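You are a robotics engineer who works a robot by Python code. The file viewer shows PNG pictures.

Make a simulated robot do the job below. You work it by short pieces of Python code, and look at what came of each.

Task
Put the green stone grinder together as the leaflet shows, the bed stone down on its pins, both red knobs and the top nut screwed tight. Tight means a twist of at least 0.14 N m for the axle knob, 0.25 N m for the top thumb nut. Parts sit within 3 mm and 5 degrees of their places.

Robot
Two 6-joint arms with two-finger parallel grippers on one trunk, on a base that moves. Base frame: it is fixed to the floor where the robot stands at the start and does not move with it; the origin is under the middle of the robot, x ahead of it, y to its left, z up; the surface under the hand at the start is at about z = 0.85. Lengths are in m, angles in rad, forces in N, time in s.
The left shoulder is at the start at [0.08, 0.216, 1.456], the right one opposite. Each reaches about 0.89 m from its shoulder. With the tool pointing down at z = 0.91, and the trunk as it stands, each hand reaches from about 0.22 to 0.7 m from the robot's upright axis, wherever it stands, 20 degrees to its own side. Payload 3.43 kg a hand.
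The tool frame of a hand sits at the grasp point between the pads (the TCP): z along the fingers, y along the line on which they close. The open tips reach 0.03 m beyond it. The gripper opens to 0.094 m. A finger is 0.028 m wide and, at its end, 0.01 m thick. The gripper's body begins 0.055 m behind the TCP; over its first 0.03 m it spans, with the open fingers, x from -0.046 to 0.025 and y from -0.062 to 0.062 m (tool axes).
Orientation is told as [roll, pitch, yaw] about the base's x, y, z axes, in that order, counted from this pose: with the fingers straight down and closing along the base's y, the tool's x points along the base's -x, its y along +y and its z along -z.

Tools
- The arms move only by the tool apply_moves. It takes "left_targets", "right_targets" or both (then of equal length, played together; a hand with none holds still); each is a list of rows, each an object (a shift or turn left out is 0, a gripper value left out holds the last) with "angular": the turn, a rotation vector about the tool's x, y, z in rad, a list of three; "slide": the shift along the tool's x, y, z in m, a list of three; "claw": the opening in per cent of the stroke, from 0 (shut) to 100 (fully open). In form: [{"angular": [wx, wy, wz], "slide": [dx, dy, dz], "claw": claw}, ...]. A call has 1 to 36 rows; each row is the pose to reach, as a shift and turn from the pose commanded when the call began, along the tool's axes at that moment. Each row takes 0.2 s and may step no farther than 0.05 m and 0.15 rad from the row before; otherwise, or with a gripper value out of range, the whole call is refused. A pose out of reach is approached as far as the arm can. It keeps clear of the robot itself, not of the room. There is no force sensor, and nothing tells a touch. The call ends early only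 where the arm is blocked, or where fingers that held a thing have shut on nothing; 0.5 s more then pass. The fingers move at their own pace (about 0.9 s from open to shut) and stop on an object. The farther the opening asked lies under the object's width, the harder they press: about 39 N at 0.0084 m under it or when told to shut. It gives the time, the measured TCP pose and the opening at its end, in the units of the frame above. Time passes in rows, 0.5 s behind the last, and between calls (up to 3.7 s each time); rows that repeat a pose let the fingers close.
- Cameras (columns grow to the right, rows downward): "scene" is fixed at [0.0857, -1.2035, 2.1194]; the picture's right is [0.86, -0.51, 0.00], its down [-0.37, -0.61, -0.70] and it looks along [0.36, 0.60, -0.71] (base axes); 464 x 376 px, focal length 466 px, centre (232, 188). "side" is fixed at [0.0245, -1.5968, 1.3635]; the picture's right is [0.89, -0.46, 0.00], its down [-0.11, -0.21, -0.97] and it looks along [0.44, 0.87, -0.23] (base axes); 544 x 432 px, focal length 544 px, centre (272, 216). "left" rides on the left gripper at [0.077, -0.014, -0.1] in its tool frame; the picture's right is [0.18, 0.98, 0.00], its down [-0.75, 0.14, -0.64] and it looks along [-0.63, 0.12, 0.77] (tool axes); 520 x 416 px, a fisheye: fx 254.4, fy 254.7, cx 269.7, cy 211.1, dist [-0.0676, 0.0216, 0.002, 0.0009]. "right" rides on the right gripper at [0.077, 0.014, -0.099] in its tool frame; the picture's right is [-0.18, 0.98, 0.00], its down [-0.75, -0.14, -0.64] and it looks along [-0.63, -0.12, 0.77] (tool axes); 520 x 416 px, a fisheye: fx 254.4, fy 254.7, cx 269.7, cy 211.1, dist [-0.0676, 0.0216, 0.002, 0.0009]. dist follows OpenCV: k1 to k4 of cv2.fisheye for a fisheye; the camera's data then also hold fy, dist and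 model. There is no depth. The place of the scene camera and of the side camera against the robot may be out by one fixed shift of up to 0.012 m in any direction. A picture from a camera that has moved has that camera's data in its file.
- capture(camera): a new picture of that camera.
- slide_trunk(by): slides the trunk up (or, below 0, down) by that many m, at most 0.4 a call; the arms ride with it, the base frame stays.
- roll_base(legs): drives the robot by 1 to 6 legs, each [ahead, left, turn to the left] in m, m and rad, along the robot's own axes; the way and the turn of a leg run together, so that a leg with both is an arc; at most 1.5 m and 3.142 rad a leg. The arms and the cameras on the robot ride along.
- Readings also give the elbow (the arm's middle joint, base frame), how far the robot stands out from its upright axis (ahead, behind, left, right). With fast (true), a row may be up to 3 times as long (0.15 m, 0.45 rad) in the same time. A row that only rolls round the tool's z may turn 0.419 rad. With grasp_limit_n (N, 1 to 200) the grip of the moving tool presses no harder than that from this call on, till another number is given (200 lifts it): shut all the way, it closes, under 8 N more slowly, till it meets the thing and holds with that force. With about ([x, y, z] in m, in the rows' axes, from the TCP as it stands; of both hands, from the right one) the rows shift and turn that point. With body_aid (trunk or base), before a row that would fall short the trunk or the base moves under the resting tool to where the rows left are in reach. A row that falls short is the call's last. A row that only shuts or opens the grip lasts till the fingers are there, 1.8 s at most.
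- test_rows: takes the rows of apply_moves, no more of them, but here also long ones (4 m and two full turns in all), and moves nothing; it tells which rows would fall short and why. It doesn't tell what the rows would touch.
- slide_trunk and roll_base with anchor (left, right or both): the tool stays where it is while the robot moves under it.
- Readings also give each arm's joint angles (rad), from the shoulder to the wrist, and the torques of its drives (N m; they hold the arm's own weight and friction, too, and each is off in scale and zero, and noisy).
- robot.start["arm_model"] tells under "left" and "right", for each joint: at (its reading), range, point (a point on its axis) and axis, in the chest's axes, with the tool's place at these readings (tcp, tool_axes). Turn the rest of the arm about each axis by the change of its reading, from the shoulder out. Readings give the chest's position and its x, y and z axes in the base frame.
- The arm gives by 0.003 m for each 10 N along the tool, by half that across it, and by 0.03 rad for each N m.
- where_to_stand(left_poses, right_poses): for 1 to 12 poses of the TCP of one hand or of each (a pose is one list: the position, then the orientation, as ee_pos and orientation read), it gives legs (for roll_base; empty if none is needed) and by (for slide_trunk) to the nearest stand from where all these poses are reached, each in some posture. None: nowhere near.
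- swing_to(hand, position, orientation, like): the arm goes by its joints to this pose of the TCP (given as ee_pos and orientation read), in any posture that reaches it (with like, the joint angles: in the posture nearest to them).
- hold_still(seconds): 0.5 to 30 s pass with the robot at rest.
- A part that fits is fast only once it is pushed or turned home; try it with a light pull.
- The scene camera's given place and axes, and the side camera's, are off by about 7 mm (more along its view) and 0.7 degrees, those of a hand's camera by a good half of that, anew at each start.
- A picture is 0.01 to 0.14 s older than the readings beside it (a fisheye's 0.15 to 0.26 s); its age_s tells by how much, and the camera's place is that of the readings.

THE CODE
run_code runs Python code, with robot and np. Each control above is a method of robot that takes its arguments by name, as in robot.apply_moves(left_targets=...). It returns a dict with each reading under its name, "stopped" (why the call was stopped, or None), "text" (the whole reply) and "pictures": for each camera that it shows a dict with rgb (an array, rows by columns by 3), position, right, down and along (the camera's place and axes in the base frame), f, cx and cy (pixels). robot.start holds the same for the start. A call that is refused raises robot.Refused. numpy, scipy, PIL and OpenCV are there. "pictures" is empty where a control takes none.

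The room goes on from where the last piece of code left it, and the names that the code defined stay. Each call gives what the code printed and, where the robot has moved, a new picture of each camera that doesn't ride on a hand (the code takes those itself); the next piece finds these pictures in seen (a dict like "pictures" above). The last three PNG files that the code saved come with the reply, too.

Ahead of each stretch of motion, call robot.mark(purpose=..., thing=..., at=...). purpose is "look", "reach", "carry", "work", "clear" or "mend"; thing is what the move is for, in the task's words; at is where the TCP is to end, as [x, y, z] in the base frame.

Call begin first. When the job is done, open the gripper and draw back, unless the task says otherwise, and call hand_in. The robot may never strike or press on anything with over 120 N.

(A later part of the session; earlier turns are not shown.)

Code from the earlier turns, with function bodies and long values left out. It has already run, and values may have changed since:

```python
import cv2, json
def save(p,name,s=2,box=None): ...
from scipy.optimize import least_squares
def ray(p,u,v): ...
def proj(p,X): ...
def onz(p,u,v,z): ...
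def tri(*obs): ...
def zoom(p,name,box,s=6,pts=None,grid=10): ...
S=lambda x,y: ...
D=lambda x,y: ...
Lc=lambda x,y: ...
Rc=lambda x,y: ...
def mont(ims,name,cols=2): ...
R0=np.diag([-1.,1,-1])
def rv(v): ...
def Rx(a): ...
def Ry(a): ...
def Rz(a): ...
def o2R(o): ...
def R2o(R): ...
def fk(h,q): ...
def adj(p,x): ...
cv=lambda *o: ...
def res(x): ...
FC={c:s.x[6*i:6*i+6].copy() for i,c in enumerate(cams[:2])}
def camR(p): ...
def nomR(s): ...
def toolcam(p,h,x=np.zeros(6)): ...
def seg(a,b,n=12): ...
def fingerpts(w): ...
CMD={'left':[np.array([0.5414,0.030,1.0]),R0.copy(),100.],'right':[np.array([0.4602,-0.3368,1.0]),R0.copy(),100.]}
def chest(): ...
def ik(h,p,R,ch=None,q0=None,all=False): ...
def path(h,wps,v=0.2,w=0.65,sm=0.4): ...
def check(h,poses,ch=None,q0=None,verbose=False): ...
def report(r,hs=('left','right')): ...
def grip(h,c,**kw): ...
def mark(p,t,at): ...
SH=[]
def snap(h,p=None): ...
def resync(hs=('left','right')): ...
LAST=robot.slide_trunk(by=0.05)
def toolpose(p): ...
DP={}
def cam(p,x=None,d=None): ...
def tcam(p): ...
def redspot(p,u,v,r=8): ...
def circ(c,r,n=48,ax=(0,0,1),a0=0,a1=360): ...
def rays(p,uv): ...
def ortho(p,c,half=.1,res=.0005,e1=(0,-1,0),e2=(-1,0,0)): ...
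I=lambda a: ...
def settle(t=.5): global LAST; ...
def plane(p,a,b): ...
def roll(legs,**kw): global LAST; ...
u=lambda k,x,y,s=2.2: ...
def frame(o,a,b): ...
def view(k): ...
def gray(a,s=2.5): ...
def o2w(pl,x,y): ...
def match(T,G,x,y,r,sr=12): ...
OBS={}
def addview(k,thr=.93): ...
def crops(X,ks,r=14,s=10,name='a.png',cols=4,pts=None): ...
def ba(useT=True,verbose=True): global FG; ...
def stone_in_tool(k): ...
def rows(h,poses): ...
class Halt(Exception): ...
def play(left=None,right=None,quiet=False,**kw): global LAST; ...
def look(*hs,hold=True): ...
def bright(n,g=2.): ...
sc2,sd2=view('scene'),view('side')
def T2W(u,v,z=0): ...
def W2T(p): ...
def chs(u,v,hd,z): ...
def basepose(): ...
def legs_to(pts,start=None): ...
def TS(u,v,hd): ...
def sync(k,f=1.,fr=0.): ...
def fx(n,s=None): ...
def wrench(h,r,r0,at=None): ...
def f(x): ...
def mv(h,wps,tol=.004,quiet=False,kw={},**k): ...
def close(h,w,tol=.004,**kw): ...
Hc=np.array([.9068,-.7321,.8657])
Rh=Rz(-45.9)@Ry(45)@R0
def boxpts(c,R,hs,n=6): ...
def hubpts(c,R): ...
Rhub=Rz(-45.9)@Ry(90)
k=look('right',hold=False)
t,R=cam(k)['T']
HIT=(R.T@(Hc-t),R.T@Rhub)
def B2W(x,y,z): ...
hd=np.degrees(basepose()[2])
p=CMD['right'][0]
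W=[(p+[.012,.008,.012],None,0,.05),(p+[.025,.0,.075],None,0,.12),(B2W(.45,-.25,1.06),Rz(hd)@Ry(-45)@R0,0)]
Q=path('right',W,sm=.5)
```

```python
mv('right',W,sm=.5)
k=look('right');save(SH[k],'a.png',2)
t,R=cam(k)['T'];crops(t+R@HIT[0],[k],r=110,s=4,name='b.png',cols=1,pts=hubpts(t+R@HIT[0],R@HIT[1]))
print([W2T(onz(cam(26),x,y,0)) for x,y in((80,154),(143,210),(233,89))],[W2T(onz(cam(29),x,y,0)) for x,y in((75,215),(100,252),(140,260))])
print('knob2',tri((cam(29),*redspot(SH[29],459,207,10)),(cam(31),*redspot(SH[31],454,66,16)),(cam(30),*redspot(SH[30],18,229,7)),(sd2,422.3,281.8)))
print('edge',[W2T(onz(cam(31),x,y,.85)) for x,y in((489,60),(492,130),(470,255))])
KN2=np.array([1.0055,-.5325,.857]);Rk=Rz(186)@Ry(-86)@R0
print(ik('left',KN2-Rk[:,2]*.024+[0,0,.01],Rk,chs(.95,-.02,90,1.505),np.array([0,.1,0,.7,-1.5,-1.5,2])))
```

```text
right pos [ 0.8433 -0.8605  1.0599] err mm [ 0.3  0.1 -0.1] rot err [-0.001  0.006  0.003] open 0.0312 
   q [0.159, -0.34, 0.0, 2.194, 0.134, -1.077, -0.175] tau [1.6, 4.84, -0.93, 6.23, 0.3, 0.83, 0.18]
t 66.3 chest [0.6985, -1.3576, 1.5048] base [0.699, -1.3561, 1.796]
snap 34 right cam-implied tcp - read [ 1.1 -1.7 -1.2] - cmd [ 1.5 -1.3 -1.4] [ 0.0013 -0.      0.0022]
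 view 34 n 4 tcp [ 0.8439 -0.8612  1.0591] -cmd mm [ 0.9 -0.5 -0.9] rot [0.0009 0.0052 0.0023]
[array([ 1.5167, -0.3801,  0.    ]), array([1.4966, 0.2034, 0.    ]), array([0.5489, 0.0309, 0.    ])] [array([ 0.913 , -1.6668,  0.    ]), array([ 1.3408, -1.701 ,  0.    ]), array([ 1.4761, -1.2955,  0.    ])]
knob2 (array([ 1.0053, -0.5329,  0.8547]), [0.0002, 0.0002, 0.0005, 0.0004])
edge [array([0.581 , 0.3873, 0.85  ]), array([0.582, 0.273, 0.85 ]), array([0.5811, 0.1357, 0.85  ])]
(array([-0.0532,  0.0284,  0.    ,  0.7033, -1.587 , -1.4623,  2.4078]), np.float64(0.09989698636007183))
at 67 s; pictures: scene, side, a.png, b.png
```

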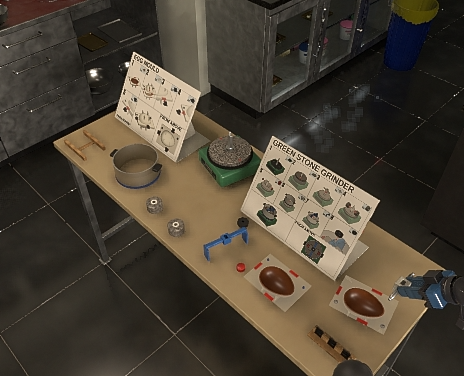

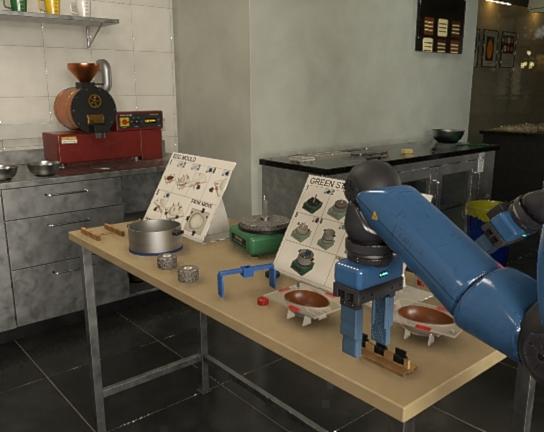

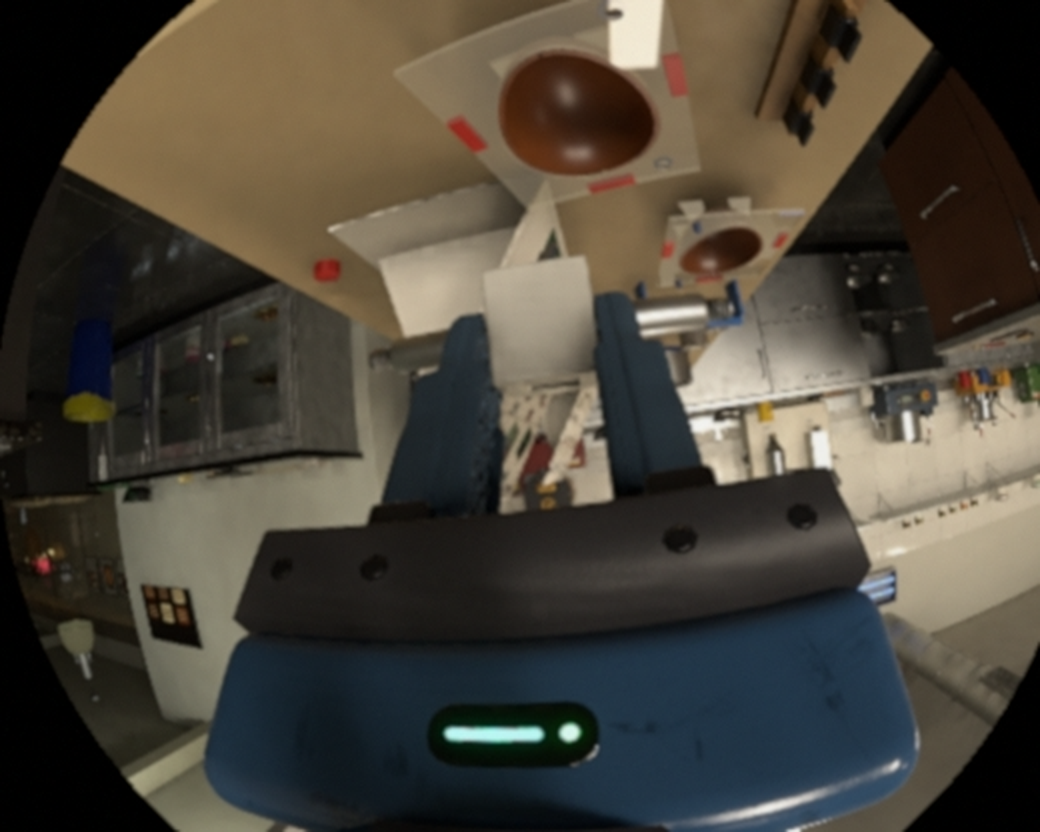

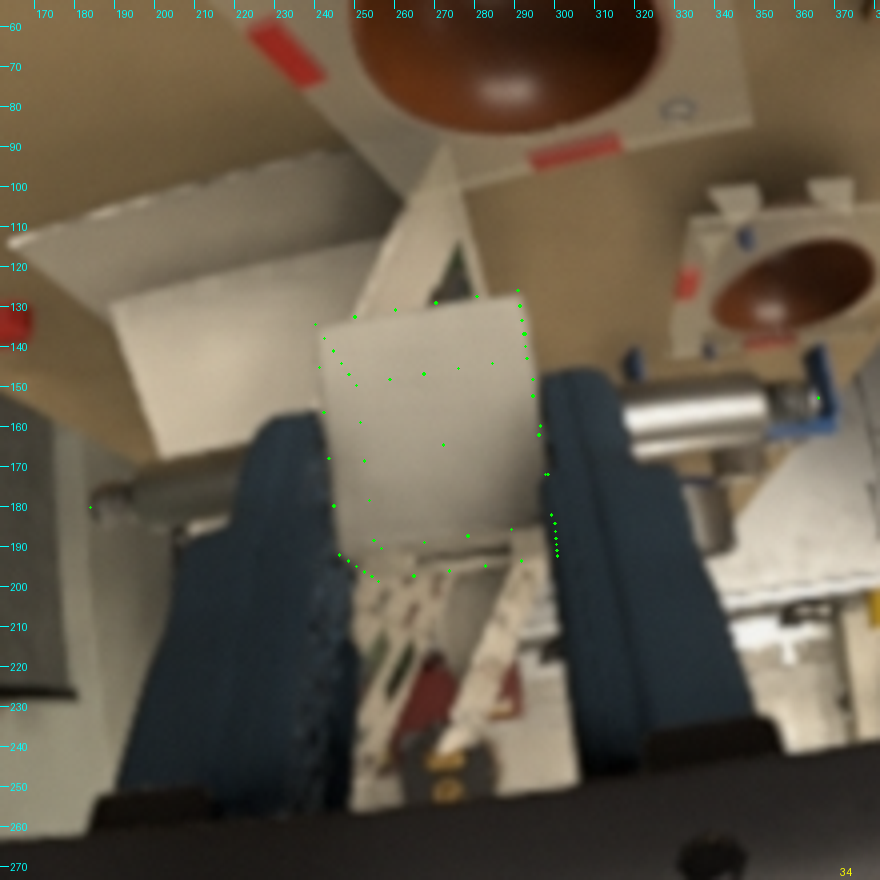

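```python
if 34 in OBS: del OBS[34];DP.pop(34,None)
print(LAST['stands out'])
mark('reach','red knob',KN2+[.024,0,.01])
lg=legs_to([TS(.72,-.40,90),TS(.96,-.17,90),TS(.97,-.02,90)]);print(lg)
roll(lg);print(W2T([*basepose()[:2],0]),LAST['stands out'])
ka,kb=look('left','right');save(SH[ka],'a.png',2);save(SH[kb],'b.png',2)
```

```text
[0.483, 0.379, 0.352, 0.373]
[[0.0085, -0.6943, 0.0184], [0.23, -0.24, 0.0], [0.15, -0.01, 0.0]]
left pos [ 1.2745 -0.4133  1.0306] err mm [-2.  -1.6 -1.8] rot err [-0.002  0.003 -0.   ] open 0.0517 
   q [-0.215, -0.054, 0.0, 2.042, 0.0, -1.988, 0.213] tau [0.29, 8.93, -0.62, 8.72, -0.3, -0.21, -0.22]
right pos [ 1.6453 -0.2602  1.0588] err mm [-1.9 -2.  -2.8] rot err [0.001 0.004 0.006] open 0.0312 
   q [0.155, -0.34, 0.0, 2.194, 0.129, -1.079, -0.169] tau [1.31, 4.12, -0.85, 6.01, 0.24, 0.82, 0.22]
t 75.3 chest [1.5152, -0.7585, 1.5064] base [1.5121, -0.7594, 1.821]
[ 0.9583 -0.0182  0.    ] [0.484, 0.38, 0.339, 0.345]
snap 35 left cam-implied tcp - read [ 1.1 -1.6  0.1] - cmd [-0.7 -3.1 -1.5] [ 0.0001 -0.0031  0.0004]
snap 36 right cam-implied tcp - read [3.  0.1 0.6] - cmd [ 1.6 -2.8 -2.2] [-0.0002  0.0003 -0.003 ]
 view 35 n 0 tcp [ 1.2753 -0.414   1.0309] -cmd mm [-1.2 -2.3 -1.5] rot [0.0003 0.0016 0.0002]
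 view 36 n 0 tcp [ 1.6473 -0.261   1.0591] -cmd mm [ 0.1 -2.9 -2.5] rot [0.0006 0.004  0.004 ]
at 76 s; pictures: scene, side, a.png, b.png
```

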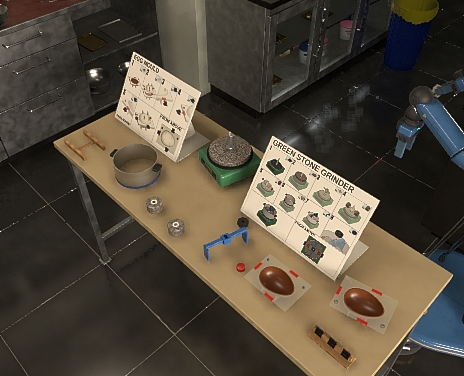

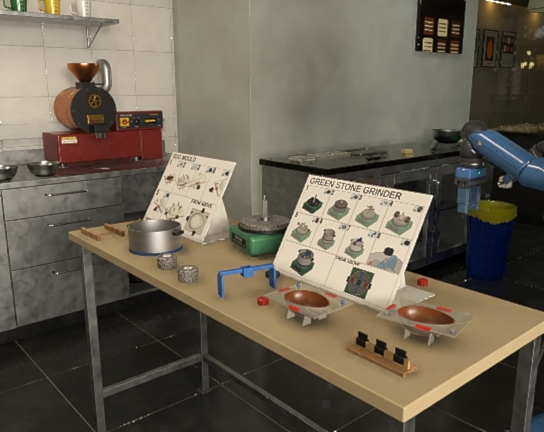

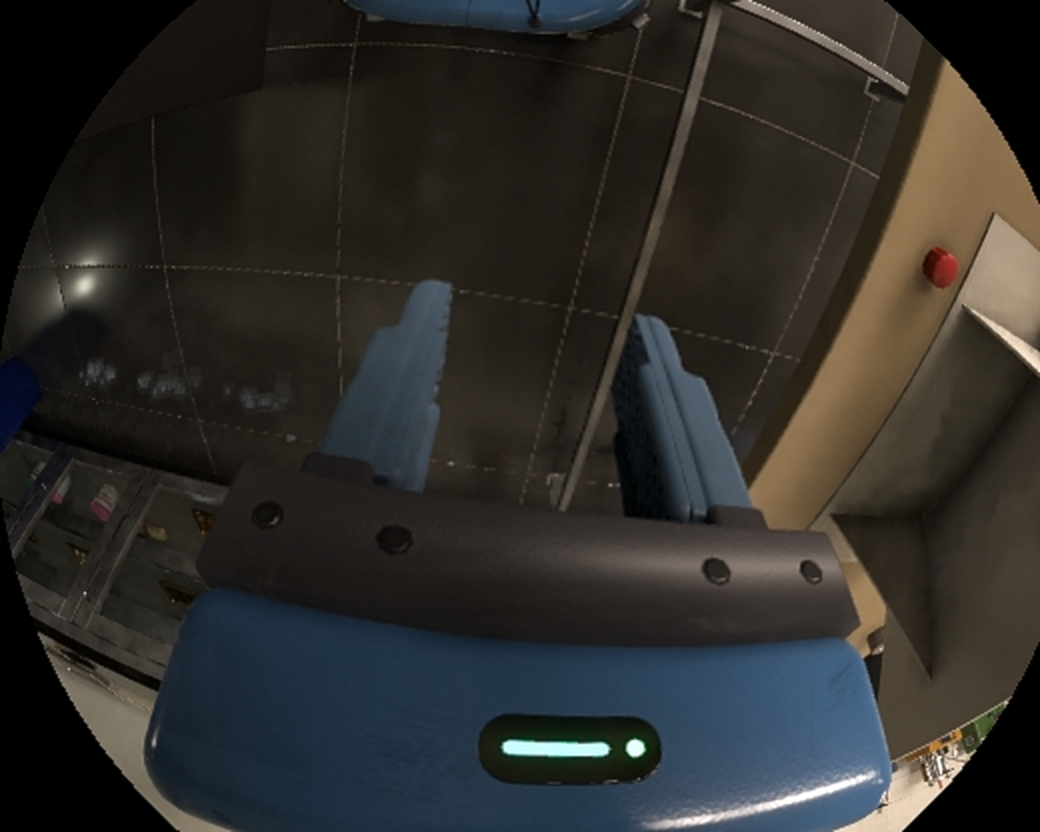

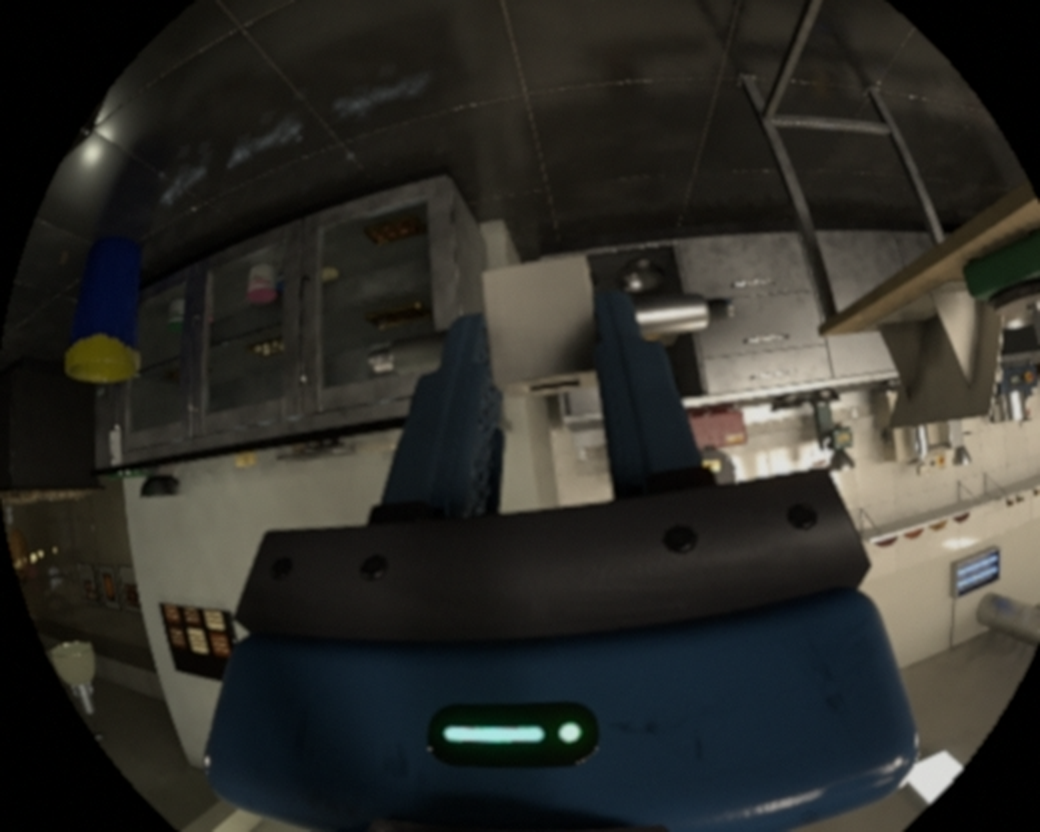

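```python
sync(35,.8);sync(36,.8)
print(tri((cam(35),*redspot(SH[35],470,134,14)),(cam(31),*redspot(SH[31],454,66,16)),(cam(34),*redspot(SH[34],163,135,10))))
Rk=Rz(188)@Ry(-86)@R0
PG=KN2*[1,1,0]+[0,0,.867]-Rk[:,2]*.024
W=[(PG-Rk[:,2]*.03+[0,0,.10],Rk,55)]
Q=path('left',W,sm=.5);print(check('left',Q),len(Q))
mv('left',W,sm=.5);k=look('left');save(SH[k],'a.png',2)
mont(crops(KN2,[k],r=30,s=10,name=None)+crops(KN2,[35,31],r=20,s=15,name=None),'b.png',3)
```

```text
(array([ 1.0031, -0.538 ,  0.8588]), [0.0018, 0.0013, 0.0012])
(np.float64(0.034), np.float64(0.13), array([-0.1416, -0.2039,  0.    ,  1.3762, -1.4944, -1.5721,  1.9708])) 18
left pos [ 1.0573 -0.5256  0.9698] err mm [-1.5 -0.6 -1. ] rot err [ 0.002  0.    -0.001] open 0.0517 
   q [-0.141, -0.204, 0.0, 1.374, -1.494, -1.569, 1.974] tau [0.21, 4.09, -0.77, 8.49, -1.43, -0.52, -0.24]
t 80.1 chest [1.5161, -0.7603, 1.5047] base [1.5121, -0.7596, 1.821]
snap 37 left cam-implied tcp - read [-0.3 -0.3  0.7] - cmd [-1.9 -0.7 -0.5] [ 0.     -0.     -0.0006]
 view 37 n 0 tcp [ 1.0571 -0.5256  0.9699] -cmd mm [-1.7 -0.6 -0.9] rot [ 0.0021 -0.0017 -0.0003]
at 81 s; pictures: scene, side, a.png, b.png
```

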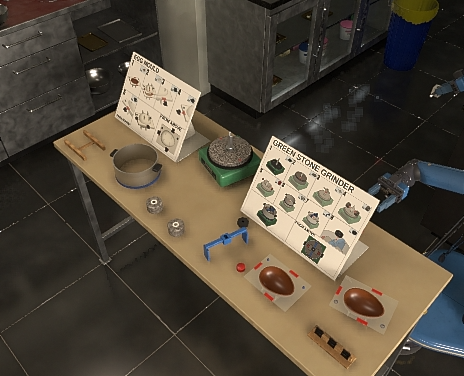

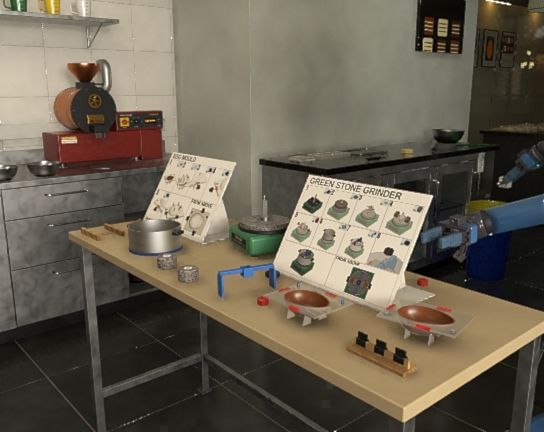

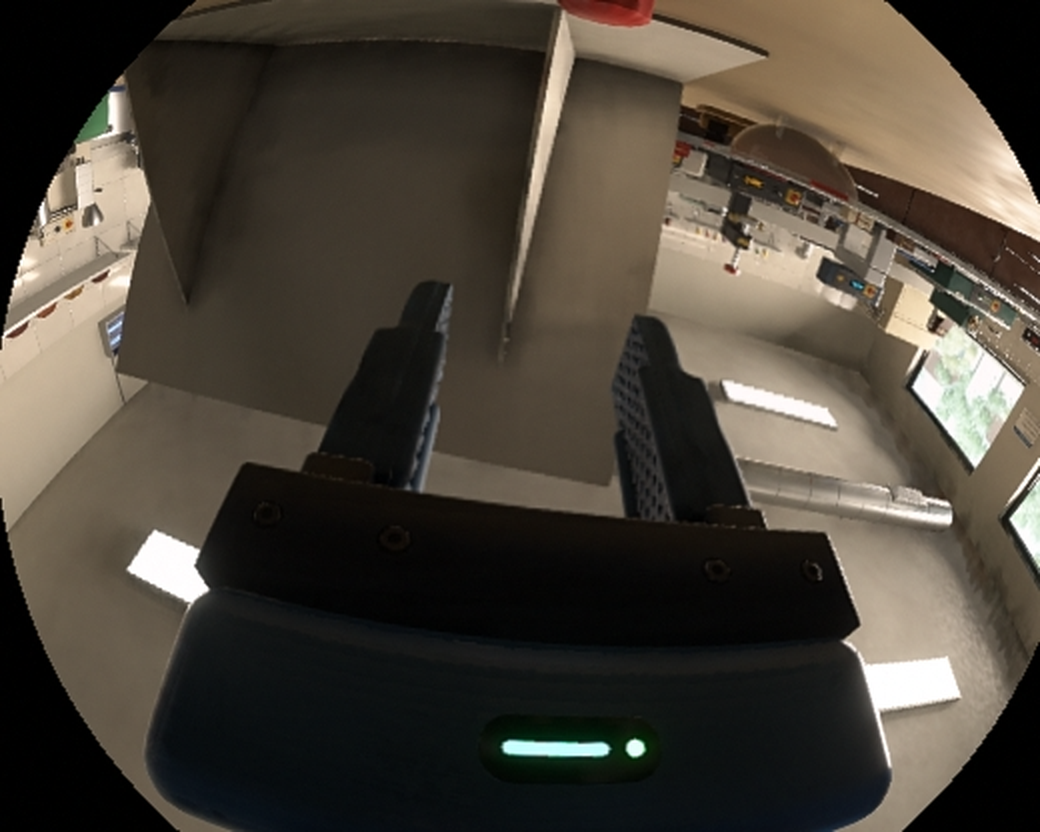

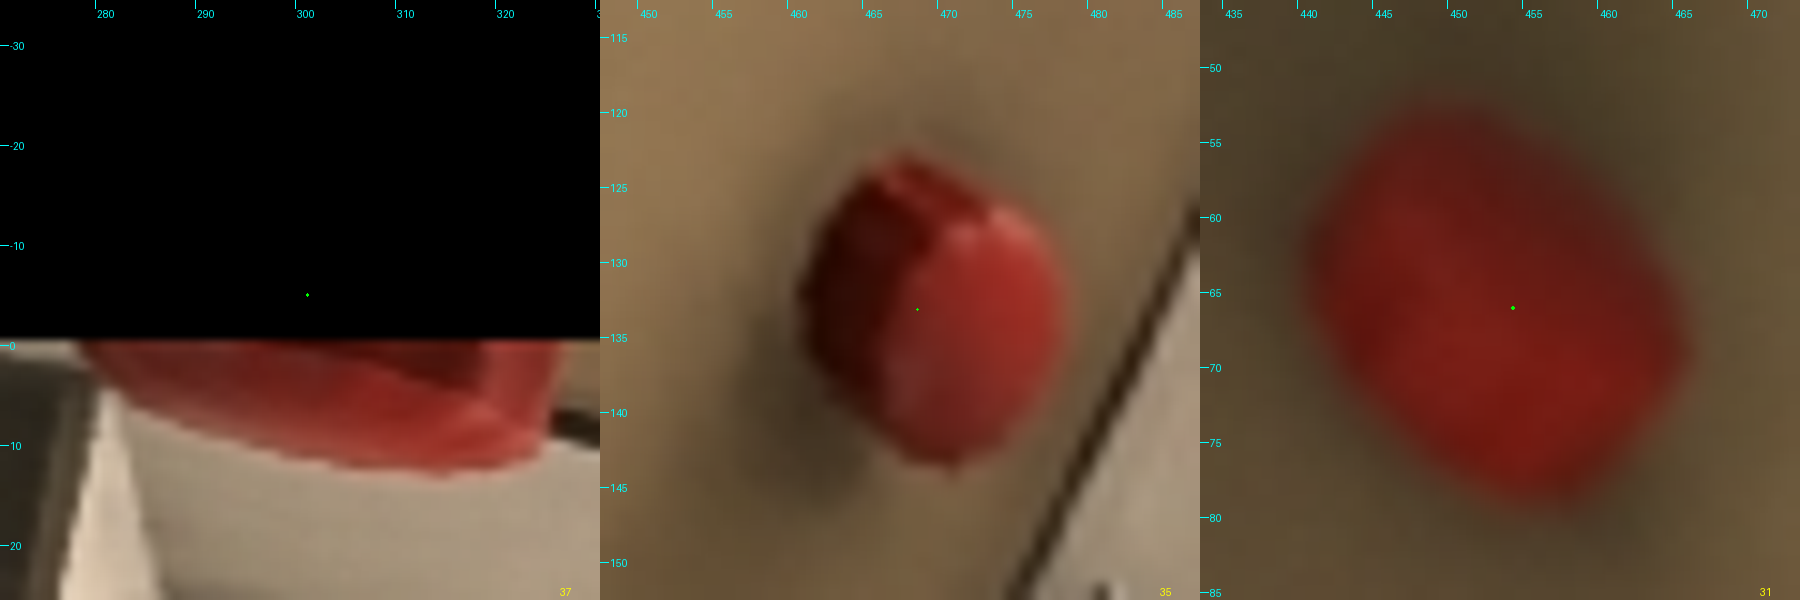

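```python
mv('left',[(PG-Rk[:,2]*.028+[0,0,.072],Rk,55)],v=.08,sm=.4);k=look('left')
def redcontour(c,X,r=30,thr=None):
    q=proj(c,X);x0=max(int(q[0])-r,0);y0=max(int(q[1])-r,0);a=c['rgb'][y0:int(q[1])+r,x0:int(q[0])+r].astype(np.float32)
    a=cv2.resize(a,None,fx=4,fy=4,interpolation=cv2.INTER_CUBIC)
    m=(a[...,0]-a[...,1])/(a[...,0]+a[...,1]+8)
    thr=thr or .30
    cs,_=cv2.findContours((m>thr).astype(np.uint8),cv2.RETR_EXTERNAL,cv2.CHAIN_APPROX_NONE);ct=max(cs,key=cv2.contourArea).reshape(-1,2)[::4]
    ct=ct[(ct[:,0]>2)&(ct[:,1]>2)&(ct[:,0]<a.shape[1]-3)&(ct[:,1]<a.shape[0]-3)]
    return (ct+.5)/4-.5+[x0,y0]
def cyl_res(c,uv,C,ax,r,hh):
    d=rays(c,uv);o=c['position'];t0=d@(C-o);t=t0[:,None]+np.linspace(-1,1,161)*np.hypot(r,hh)
    X=o+d[:,None]*t[...,None]-C;z=X@ax;rr=np.sqrt(np.maximum((X**2).sum(-1)-z**2,0));a=rr-r;b=np.abs(z)-hh
    return (np.hypot(np.maximum(a,0),np.maximum(b,0))+np.minimum(np.maximum(a,b),0)).min(1)
Z=np.array([0,0,1.])
for ks in([35,k],[35,37,k],[29,31,34,30]):
    cts={j:redcontour(cam(j),KN2,32) for j in ks}
    s=least_squares(lambda x:np.concatenate([cyl_res(cam(j),cts[j],np.array([x[0],x[1],x[4]+x[3]/2]),Z,x[2],x[3]/2) for j in ks]),[1.005,-.533,.013,.014,.85],x_scale=.001);print(ks,s.x,s.fun.std())
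    if ks==[35,k]: kf=s.x
pts=np.vstack([circ((kf[0],kf[1],kf[4]),kf[2],24),circ((kf[0],kf[1],kf[4]+kf[3]),kf[2],24)])
mont(crops(KN2,[k],r=32,s=10,name=None,pts=pts)+crops(KN2,[35],r=20,s=15,name=None,pts=pts),'b.png',2)
```

```text
left pos [ 1.0573 -0.5236  0.9418] err mm [ 0.4  1.7 -0.8] rot err [ 0.002 -0.001 -0.003] open 0.0517 
   q [-0.134, -0.155, 0.0, 1.227, -1.499, -1.555, 2.072] tau [-0.18, 5.62, -0.74, 7.58, -1.35, -0.71, -0.16]
t 81.9 chest [1.5161, -0.7603, 1.5047] base [1.5121, -0.7596, 1.821]
snap 38 left cam-implied tcp - read [-2.1 -0.3  0.5] - cmd [-1.8  1.4 -0.4] [ 0.0004  0.0004 -0.0018]
 view 38 n 0 tcp [ 1.0561 -0.5237  0.942 ] -cmd mm [-0.7  1.6 -0.6] rot [ 0.0022 -0.0005 -0.0029]
[35, 38] [ 1.0022 -0.5327  0.0125  0.015   0.8492] 0.000872679975897019
[35, 37, 38] [ 1.0027 -0.5333  0.0131  0.0145  0.8496] 0.0010594997810106038
[29, 31, 34, 30] [ 1.0051 -0.53    0.0139  0.0127  0.8473] 0.0003795977282194262
at 82 s; pictures: scene, side, b.png
```

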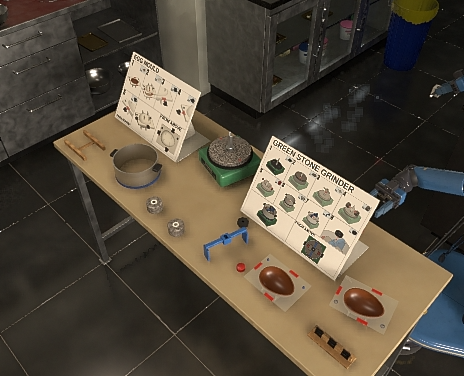

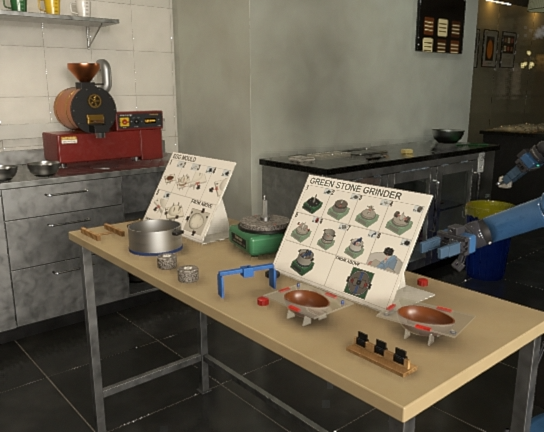

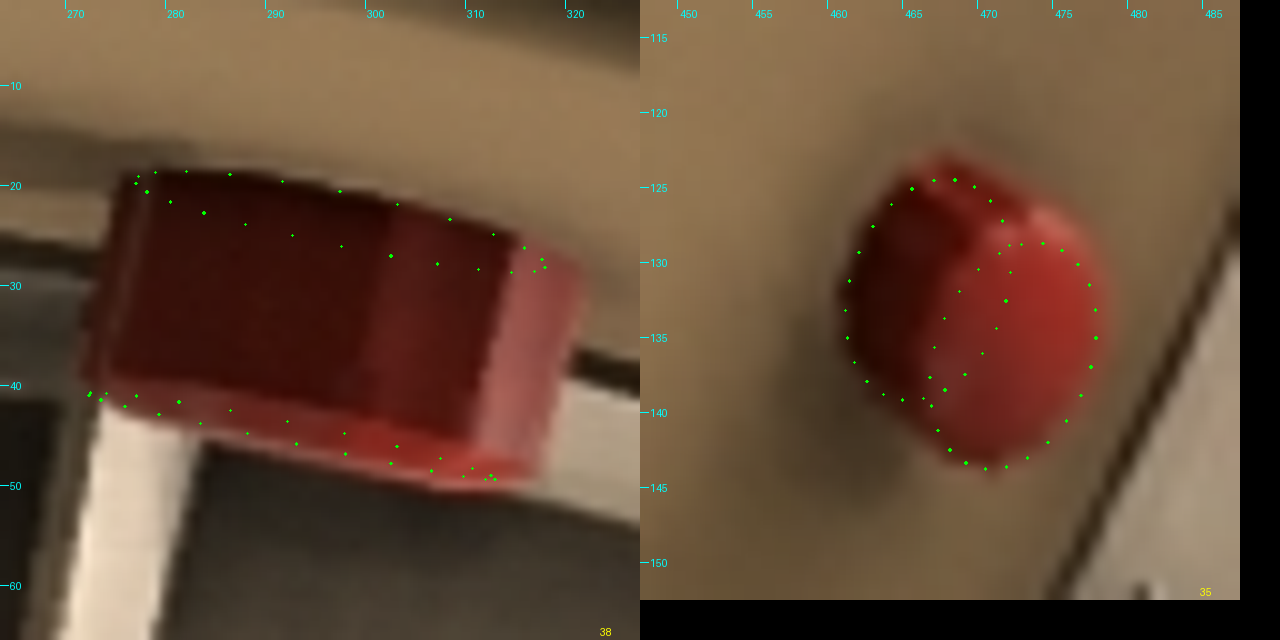

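```python
ks=[35,38];cts={j:redcontour(cam(j),KN2,32,.2) for j in ks}
s=least_squares(lambda x:np.concatenate([cyl_res(cam(j),cts[j],np.array([x[0],x[1],x[4]+x[3]/2]),Z,x[2],x[3]/2) for j in ks]),[1.005,-.533,.013,.014,.85],x_scale=.001);print(s.x,s.fun.std());kf=s.x
KN2=np.array([(2*kf[0]+1.005)/3,kf[1],.857])
sync(38,.7)
PG=KN2*[1,1,0]+[0,0,.8665]-Rk[:,2]*.024;print(PG,[W2T(PG+Rk@[.025,y,-.055]) for y in(-.062,.062)])
mv('left',[(PG-Rk[:,2]*.012+[0,0,.02],Rk,55),(PG,Rk,50,.04)],v=.08,sm=.4,tol=.003)
k=look('left',hold=False);t,R=cam(k)['T']
s2=adj(robot.capture(camera='side')['pictures']['side'],FC['side'])
crops(KN2,[s2],r=35,s=14,name='b.png',cols=1,pts=np.vstack([t+fingerpts(.047)@R.T,circ(KN2+[0,0,.007],.014,16)]))
```

```text
[ 1.0028 -0.5337  0.0143  0.0159  0.8494] 0.0005505051454697041
[ 1.0273 -0.5303  0.8682] [array([0.6048, 0.3754, 0.8471]), array([0.5921, 0.2521, 0.8471])]
left pos [ 1.0258 -0.5317  0.8683] err mm [-1.5 -1.4  0.1] rot err [-0.004 -0.002 -0.004] open 0.0477 
   q [-0.01, 0.052, 0.0, 0.674, -1.6, -1.449, 2.409] tau [0.84, 7.21, -0.71, 5.95, -1.2, -0.85, -0.18]
t 84.6 chest [1.5161, -0.7602, 1.5047] base [1.5121, -0.7596, 1.821]
snap 39 left cam-implied tcp - read [-0.1 -0.3  1. ] - cmd [-1.6 -1.7  1.1] [0.0005 0.002  0.0017]
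 view 39 n 0 tcp [ 1.0257 -0.5319  0.8688] -cmd mm [-1.5 -1.5  0.6] rot [-0.004  -0.0014 -0.0034]
at 85 s; pictures: scene, side, b.png
```

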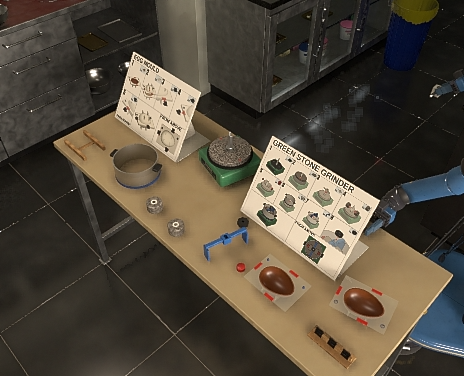

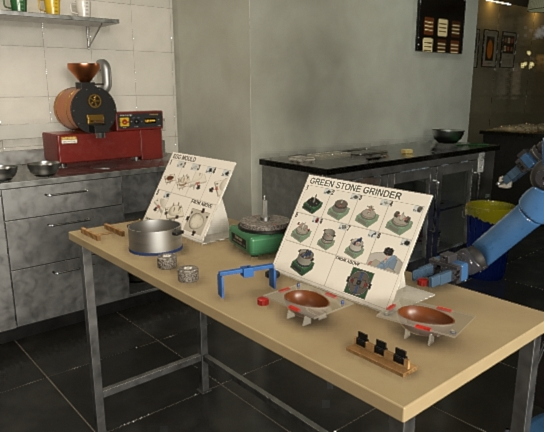

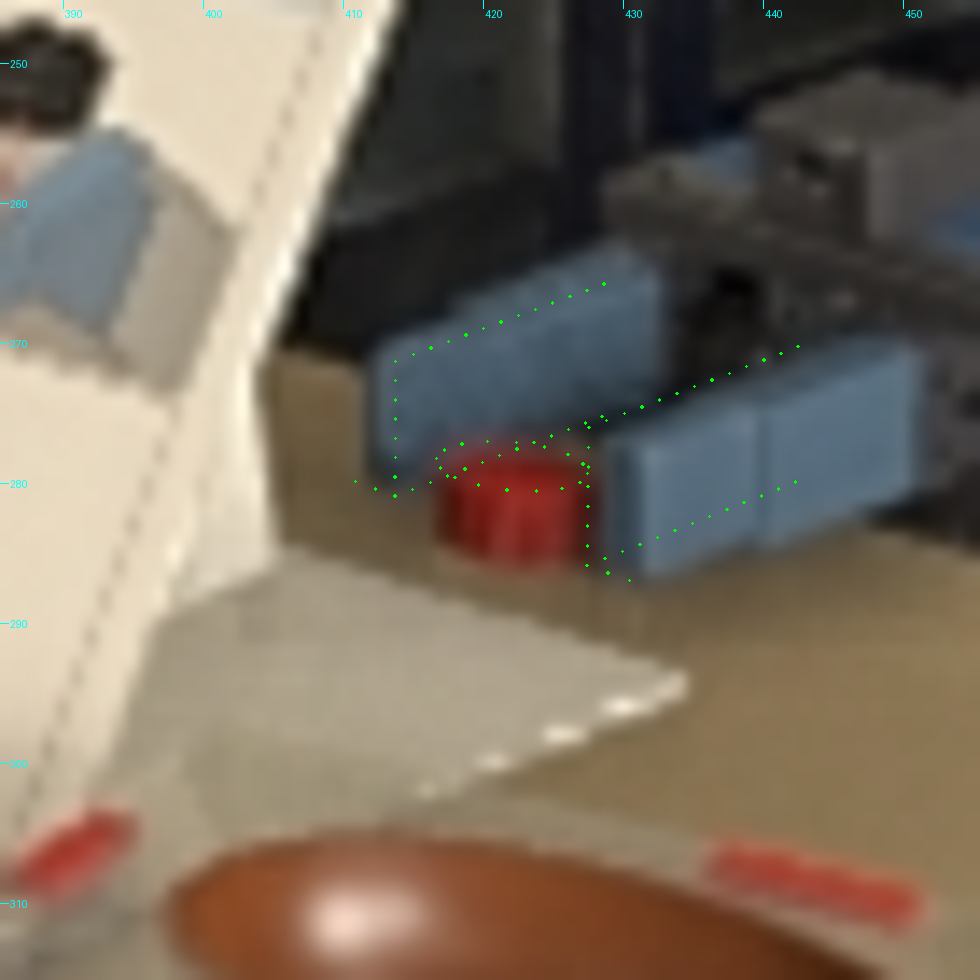

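```python
close('left',.027)
k=look('left',hold=False);t,R=cam(k)['T'];KIT=(R.T@(KN2-t),R.T@Z);print(KIT)
mark('carry','red knob',(.779,.056,.998))
hd=np.degrees(basepose()[2]);p=CMD['left'][0]
W=[(p-Rk[:,2]*.008+[0,0,.04],None,0,.1),(p-Rk[:,2]*.06+[0,0,.09],Rz(180)@Ry(-80)@R0,0),(B2W(.40,.17,1.06),Rz(hd-10)@Ry(-40)@R0,0)]
Q=path('left',W,sm=.5);print(check('left',Q),len(Q))
mv('left',W,sm=.5);k=look('left');save(SH[k],'a.png',2)
crops(KIT[0],[tcam(k)],r=40,s=12,name='b.png',cols=1,pts=np.vstack([circ(KIT[0]-KIT[1]*.007,.014,24,KIT[1]),circ(KIT[0]+KIT[1]*.007,.014,24,KIT[1]),[KIT[0]-KIT[1]*.007]]))
```

```text
left pos [ 1.0257 -0.5312  0.8678] err mm [-1.6 -0.9 -0.4] rot err [-0.004 -0.002 -0.003] open 0.0272 
   q [-0.01, 0.058, 0.0, 0.663, -1.602, -1.449, 2.416] tau [0.35, 7.23, -0.83, 5.5, -1.07, -0.92, -0.17]
t 85.5 chest [1.5162, -0.7604, 1.5047] base [1.5121, -0.7596, 1.821]
snap 40 left cam-implied tcp - read [-0.1 -0.3  1. ] - cmd [-1.6 -1.2  0.7] [0.0006 0.0025 0.0002]
 view 40 n 0 tcp [ 1.0257 -0.5314  0.8683] -cmd mm [-1.6 -1.   0.2] rot [-0.0032 -0.0011 -0.0031]
(array([ 0.0097, -0.0008,  0.0229]), array([-0.9975,  0.0034, -0.0704]))
(np.float64(0.102), np.float64(0.24), array([-0.1022, -0.438 ,  0.    ,  2.3009,  0.0514, -1.1664, -0.0765])) 19
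left pos [ 1.2487 -0.4136  1.0612] err mm [-0.3 -0.9  1.2] rot err [0.004 0.005 0.001] open 0.0272 
   q [-0.106, -0.442, 0.0, 2.304, 0.045, -1.162, -0.073] tau [-0.16, 2.32, -0.68, 9.61, -0.31, 0.65, -0.14]
t 89.8 chest [1.5161, -0.7604, 1.5047] base [1.5121, -0.7596, 1.821]
snap 41 left cam-implied tcp - read [ 0.7  0.2 -0.9] - cmd [ 0.6 -0.2 -0. ] [ 0.0025 -0.0003 -0.0024]
 view 41 n 0 tcp [ 1.2493 -0.413   1.0604] -cmd mm [ 0.3 -0.3  0.4] rot [0.0029 0.003  0.0009]
at 90 s; pictures: scene, side, a.png, b.png
```

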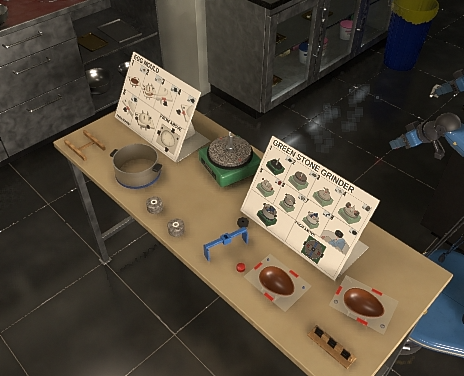

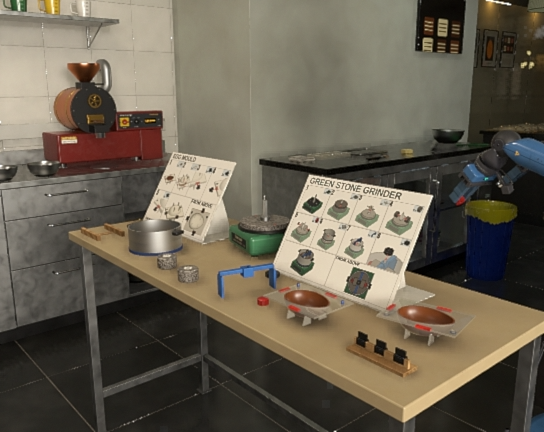

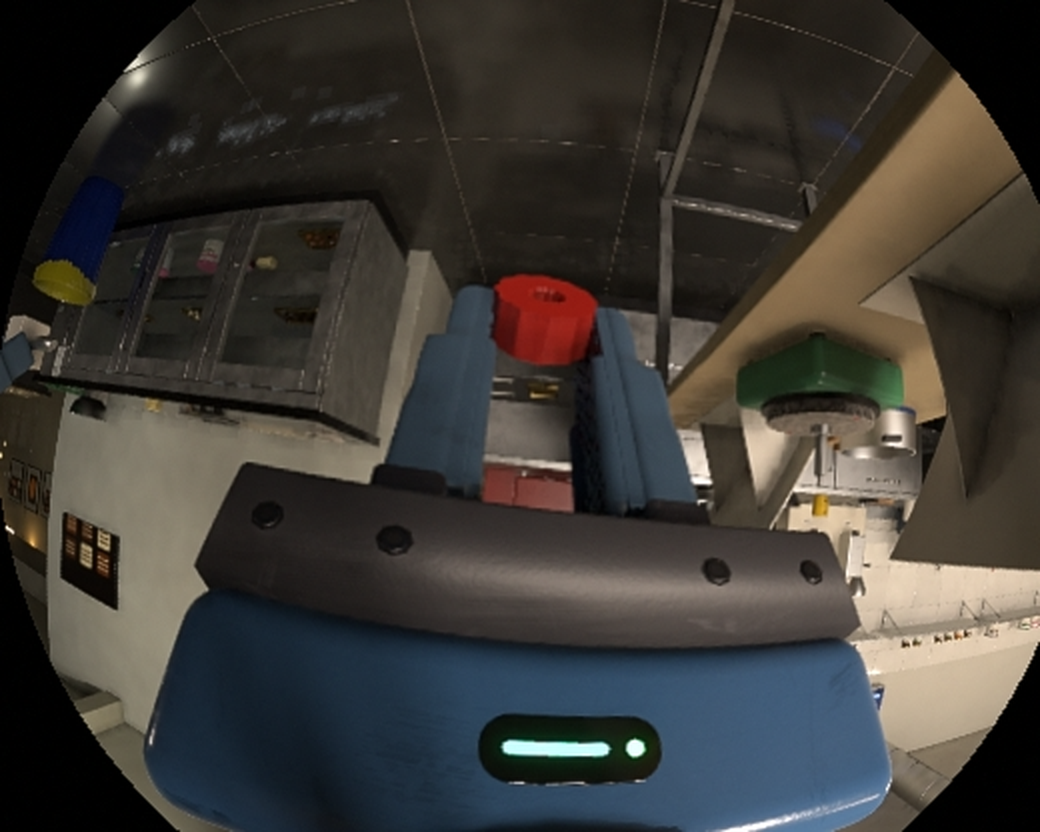

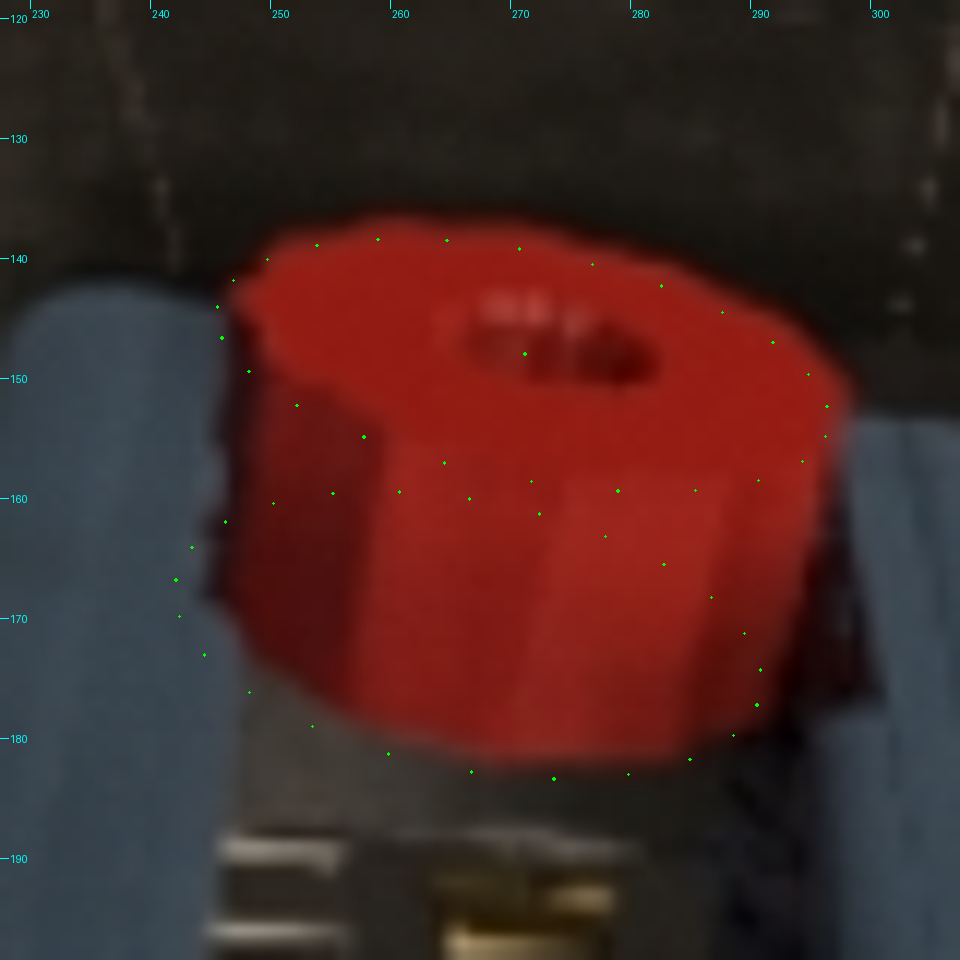

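```python
c=cam(8);sc2,sd2=view('scene'),view('side')
px=lambda x,y,s=2.2:((x+.5)/s-.5,(y+.5)/s-.5)
print(tri((c,*px(398,172)),(sc2,111,281),(sd2,98,420)),tri((c,*px(244,266)),(sc2,117,337)))
zoom(SH[8],'a.png',(0,50,200,200),6)
G=np.array([.7792,-.0252,.974])
def Rsw(side,sw,gam):  # side +1 = left axle; camera inboard
    return Ry(sw)@Rz(90*side)@Ry(gam)@R0
for st in((.185,-.04,0),(.18,-.01,0),(.185,-.03,4),(.185,-.03,8)):
    ch=(np.array([st[0],st[1],1.505]),Rz(st[2]));o=[]
    for h,side,y,sws in(('right',1,.087,(-10,0)),('left',1,.07,(-70,0,15,25)),('right',-1,.07,(-70,0,15,25))):
        for sw in sws:
            R=Rsw(side,sw,5);o.append(round(ik(h,G+[0,side*y,0]-R[:,2]*.022,R,ch,np.array([0,.5,0,1.2,0,-1.7,0]))[1],2))
    print(st,[float(x) for x in o])
print(Rsw(1,0,5),Rsw(-1,20,5))
```

```text
(array([0.2225, 0.1336, 0.2662]), [0.0097, 0.0092, 0.0059]) (array([ 0.1519, -0.1633,  0.2866]), [0.0008, 0.0008])
(0.185, -0.04, 0) [0.12, -0.01, 0.64, 0.35, 0.11, -0.08, 0.61, 0.35, 0.08, -0.11]
(0.18, -0.01, 0) [0.18, 0.04, 0.59, 0.33, 0.06, -0.13, 0.63, 0.36, 0.09, -0.1]
(0.185, -0.03, 4) [0.22, 0.08, 0.58, 0.3, 0.03, -0.16, 0.66, 0.33, 0.16, -0.03]
(0.185, -0.03, 8) [0.29, 0.15, 0.53, 0.23, -0.04, -0.23, 0.71, 0.3, 0.2, 0.04]
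[[-0.     -1.     -0.    ]
 [-0.9962  0.     -0.0872]
 [ 0.0872  0.     -0.9962]] [[ 0.0298  0.9397 -0.3407]
 [ 0.9962  0.      0.0872]
 [ 0.0819 -0.342  -0.9361]]
at 90 s; pictures: a.png
```

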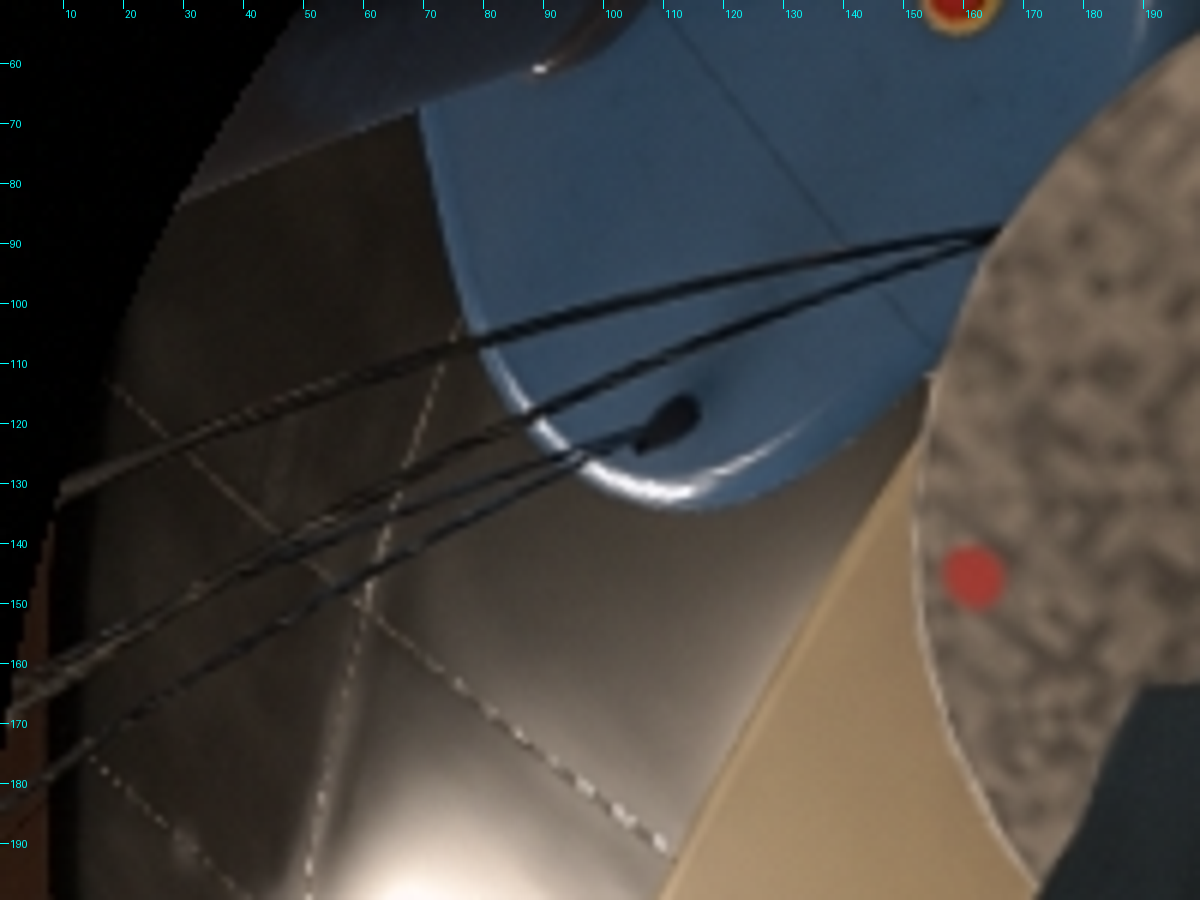

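```python
hp={'A':plane(c,(165,87.5),(10,131)),'B':plane(c,(165,89),(4,167.5)),'C':plane(c,(106,122),(5,163)),'D':plane(c,(106,123.5),(10,177.5))}
op={'sdL':plane(sd2,(98,415),(0,122)),'sdR1':plane(sd2,(74,431),(0,152)),'sdR2':plane(sd2,(66,431),(0,278)),'scR1':plane(sc2,(117,335),(0,179)),'scR2':plane(sc2,(117,337),(0,236))}
for a,b in(('A','sdL'),('B','sdL'),('C','sdR1'),('C','scR1'),('D','sdR1'),('D','scR1'),('C','sdR2'),('C','scR2'),('D','sdR2'),('D','scR2')):
    A,B=hp[a],op[b];print(a,b,[np.linalg.solve(np.array([A[0],B[0],[0,0,1]]),[A[1],B[1],z]) for z in(.3,.8,.9)])
```

```text
A sdL [array([0.2248, 0.1192, 0.3   ]), array([0.1262, 0.1345, 0.8   ]), array([0.1065, 0.1376, 0.9   ])]
B sdL [array([0.2248, 0.12  , 0.3   ]), array([0.1268, 0.0442, 0.8   ]), array([0.1072, 0.0291, 0.9   ])]
C sdR1 [array([ 0.1448, -0.1715,  0.3   ]), array([ 0.0776, -0.0499,  0.8   ]), array([ 0.0642, -0.0256,  0.9   ])]
C scR1 [array([ 0.1527, -0.1557,  0.3   ]), array([ 0.067 , -0.0711,  0.8   ]), array([ 0.0499, -0.0541,  0.9   ])]
D sdR1 [array([ 0.145 , -0.1854,  0.3   ]), array([ 0.0788, -0.1381,  0.8   ]), array([ 0.0656, -0.1286,  0.9   ])]
D scR1 [array([ 0.1539, -0.1622,  0.3   ]), array([ 0.0792, -0.1372,  0.8   ]), array([ 0.0643, -0.1322,  0.9   ])]
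C sdR2 [array([ 0.1438, -0.1735,  0.3   ]), array([ 0.0197, -0.1656,  0.8   ]), array([-0.0052, -0.1641,  0.9   ])]
C scR2 [array([ 0.1483, -0.1645,  0.3   ]), array([ 0.0223, -0.1603,  0.8   ]), array([-0.0029, -0.1594,  0.9   ])]
D sdR2 [array([ 0.145 , -0.1853,  0.3   ]), array([ 0.0298, -0.2656,  0.8   ]), array([ 0.0067, -0.2816,  0.9   ])]
D scR2 [array([ 0.1507, -0.1706,  0.3   ]), array([ 0.0462, -0.2229,  0.8   ]), array([ 0.0253, -0.2334,  0.9   ])]
at 90 s; pictures: none, as the robot has not moved
```

```python
mark('carry','hub with the two axles',(.753,-.025,1.0))
lg=legs_to([TS(.955,-.17,90),TS(.72,-.40,90),TS(.047,-.40,90),TS(-.38,.04,0),TS(-.25,.90,-9.9)]);print(lg)
roll(lg);print(W2T([*basepose()[:2],0]))
if not LAST.get('stopped'):
    lg=legs_to([TS(-.161,.985,-9.9)]);print(lg);roll(lg);print(W2T([*basepose()[:2],0]))
ka,kb=look('left','right');save(SH[ka],'a.png',2);save(SH[kb],'b.png',2)
```

```text
[[-0.1516, 0.0037, -0.0066], [-0.23, 0.235, 0.0], [0.0, 0.673, 0.0], [0.0102, 0.6809, -1.5708], [0.0554, 0.8691, -0.1728]]
left pos [0.4309 0.0312 1.0611] err mm [0.9 0.6 1.5] rot err [ 0.005 -0.002  0.001] open 0.0272 
   q [-0.108, -0.438, 0.0, 2.302, 0.044, -1.168, -0.07] tau [-0.24, 1.91, -0.69, 9.97, -0.34, 0.62, -0.16]
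right pos [ 0.5339 -0.3815  1.0588] err mm [-1.1  1.2 -0.4] rot err [0.006 0.    0.002] open 0.0312 
   q [0.155, -0.34, 0.0, 2.194, 0.129, -1.079, -0.169] tau [1.11, 4.36, -0.75, 5.98, 0.32, 0.95, 0.12]
t 107.1 chest [0.0539, -0.1944, 1.5043] base [0.0524, -0.1939, 0.134]
[-0.3228  0.8814  0.    ]
[[0.1457, 0.1254, -0.0632]]
left pos [0.5718 0.1449 1.0619] err mm [1.  3.1 1.4] rot err [ 0.004 -0.002  0.003] open 0.0272 
   q [-0.108, -0.44, 0.0, 2.302, 0.044, -1.168, -0.07] tau [-0.17, 1.78, -0.91, 10.18, -0.36, 0.66, -0.13]
right pos [ 0.6488 -0.2739  1.0598] err mm [ 1.7  3.9 -0.3] rot err [ 0.006 -0.002  0.008] open 0.0312 
   q [0.155, -0.34, 0.0, 2.194, 0.129, -1.079, -0.171] tau [1.54, 3.9, -0.85, 6.84, 0.4, 0.95, 0.14]
t 109.1 chest [0.1801, -0.0568, 1.5052] base [0.1837, -0.0462, 0.065]
[-0.1599  0.9932  0.    ]
snap 42 left cam-implied tcp - read [-0.5  0.1  0.6] - cmd [4.  4.8 0.4] [ 0.0003  0.0019 -0.0004]
snap 43 right cam-implied tcp - read [ 1.1 -0.  -0.7] - cmd [ 6.1  5.8 -1.2] [-0.002  -0.0029 -0.0004]
 view 42 n 76 tcp [0.5752 0.1479 1.0602] -cmd mm [ 4.4  6.2 -0.3] rot [ 0.0028 -0.001   0.0037]
 view 43 n 44 tcp [ 0.6535 -0.27    1.0591] -cmd mm [ 6.4  7.8 -1. ] rot [ 0.0035 -0.0017  0.0076]
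at 110 s; pictures: scene, side, a.png, b.png
```

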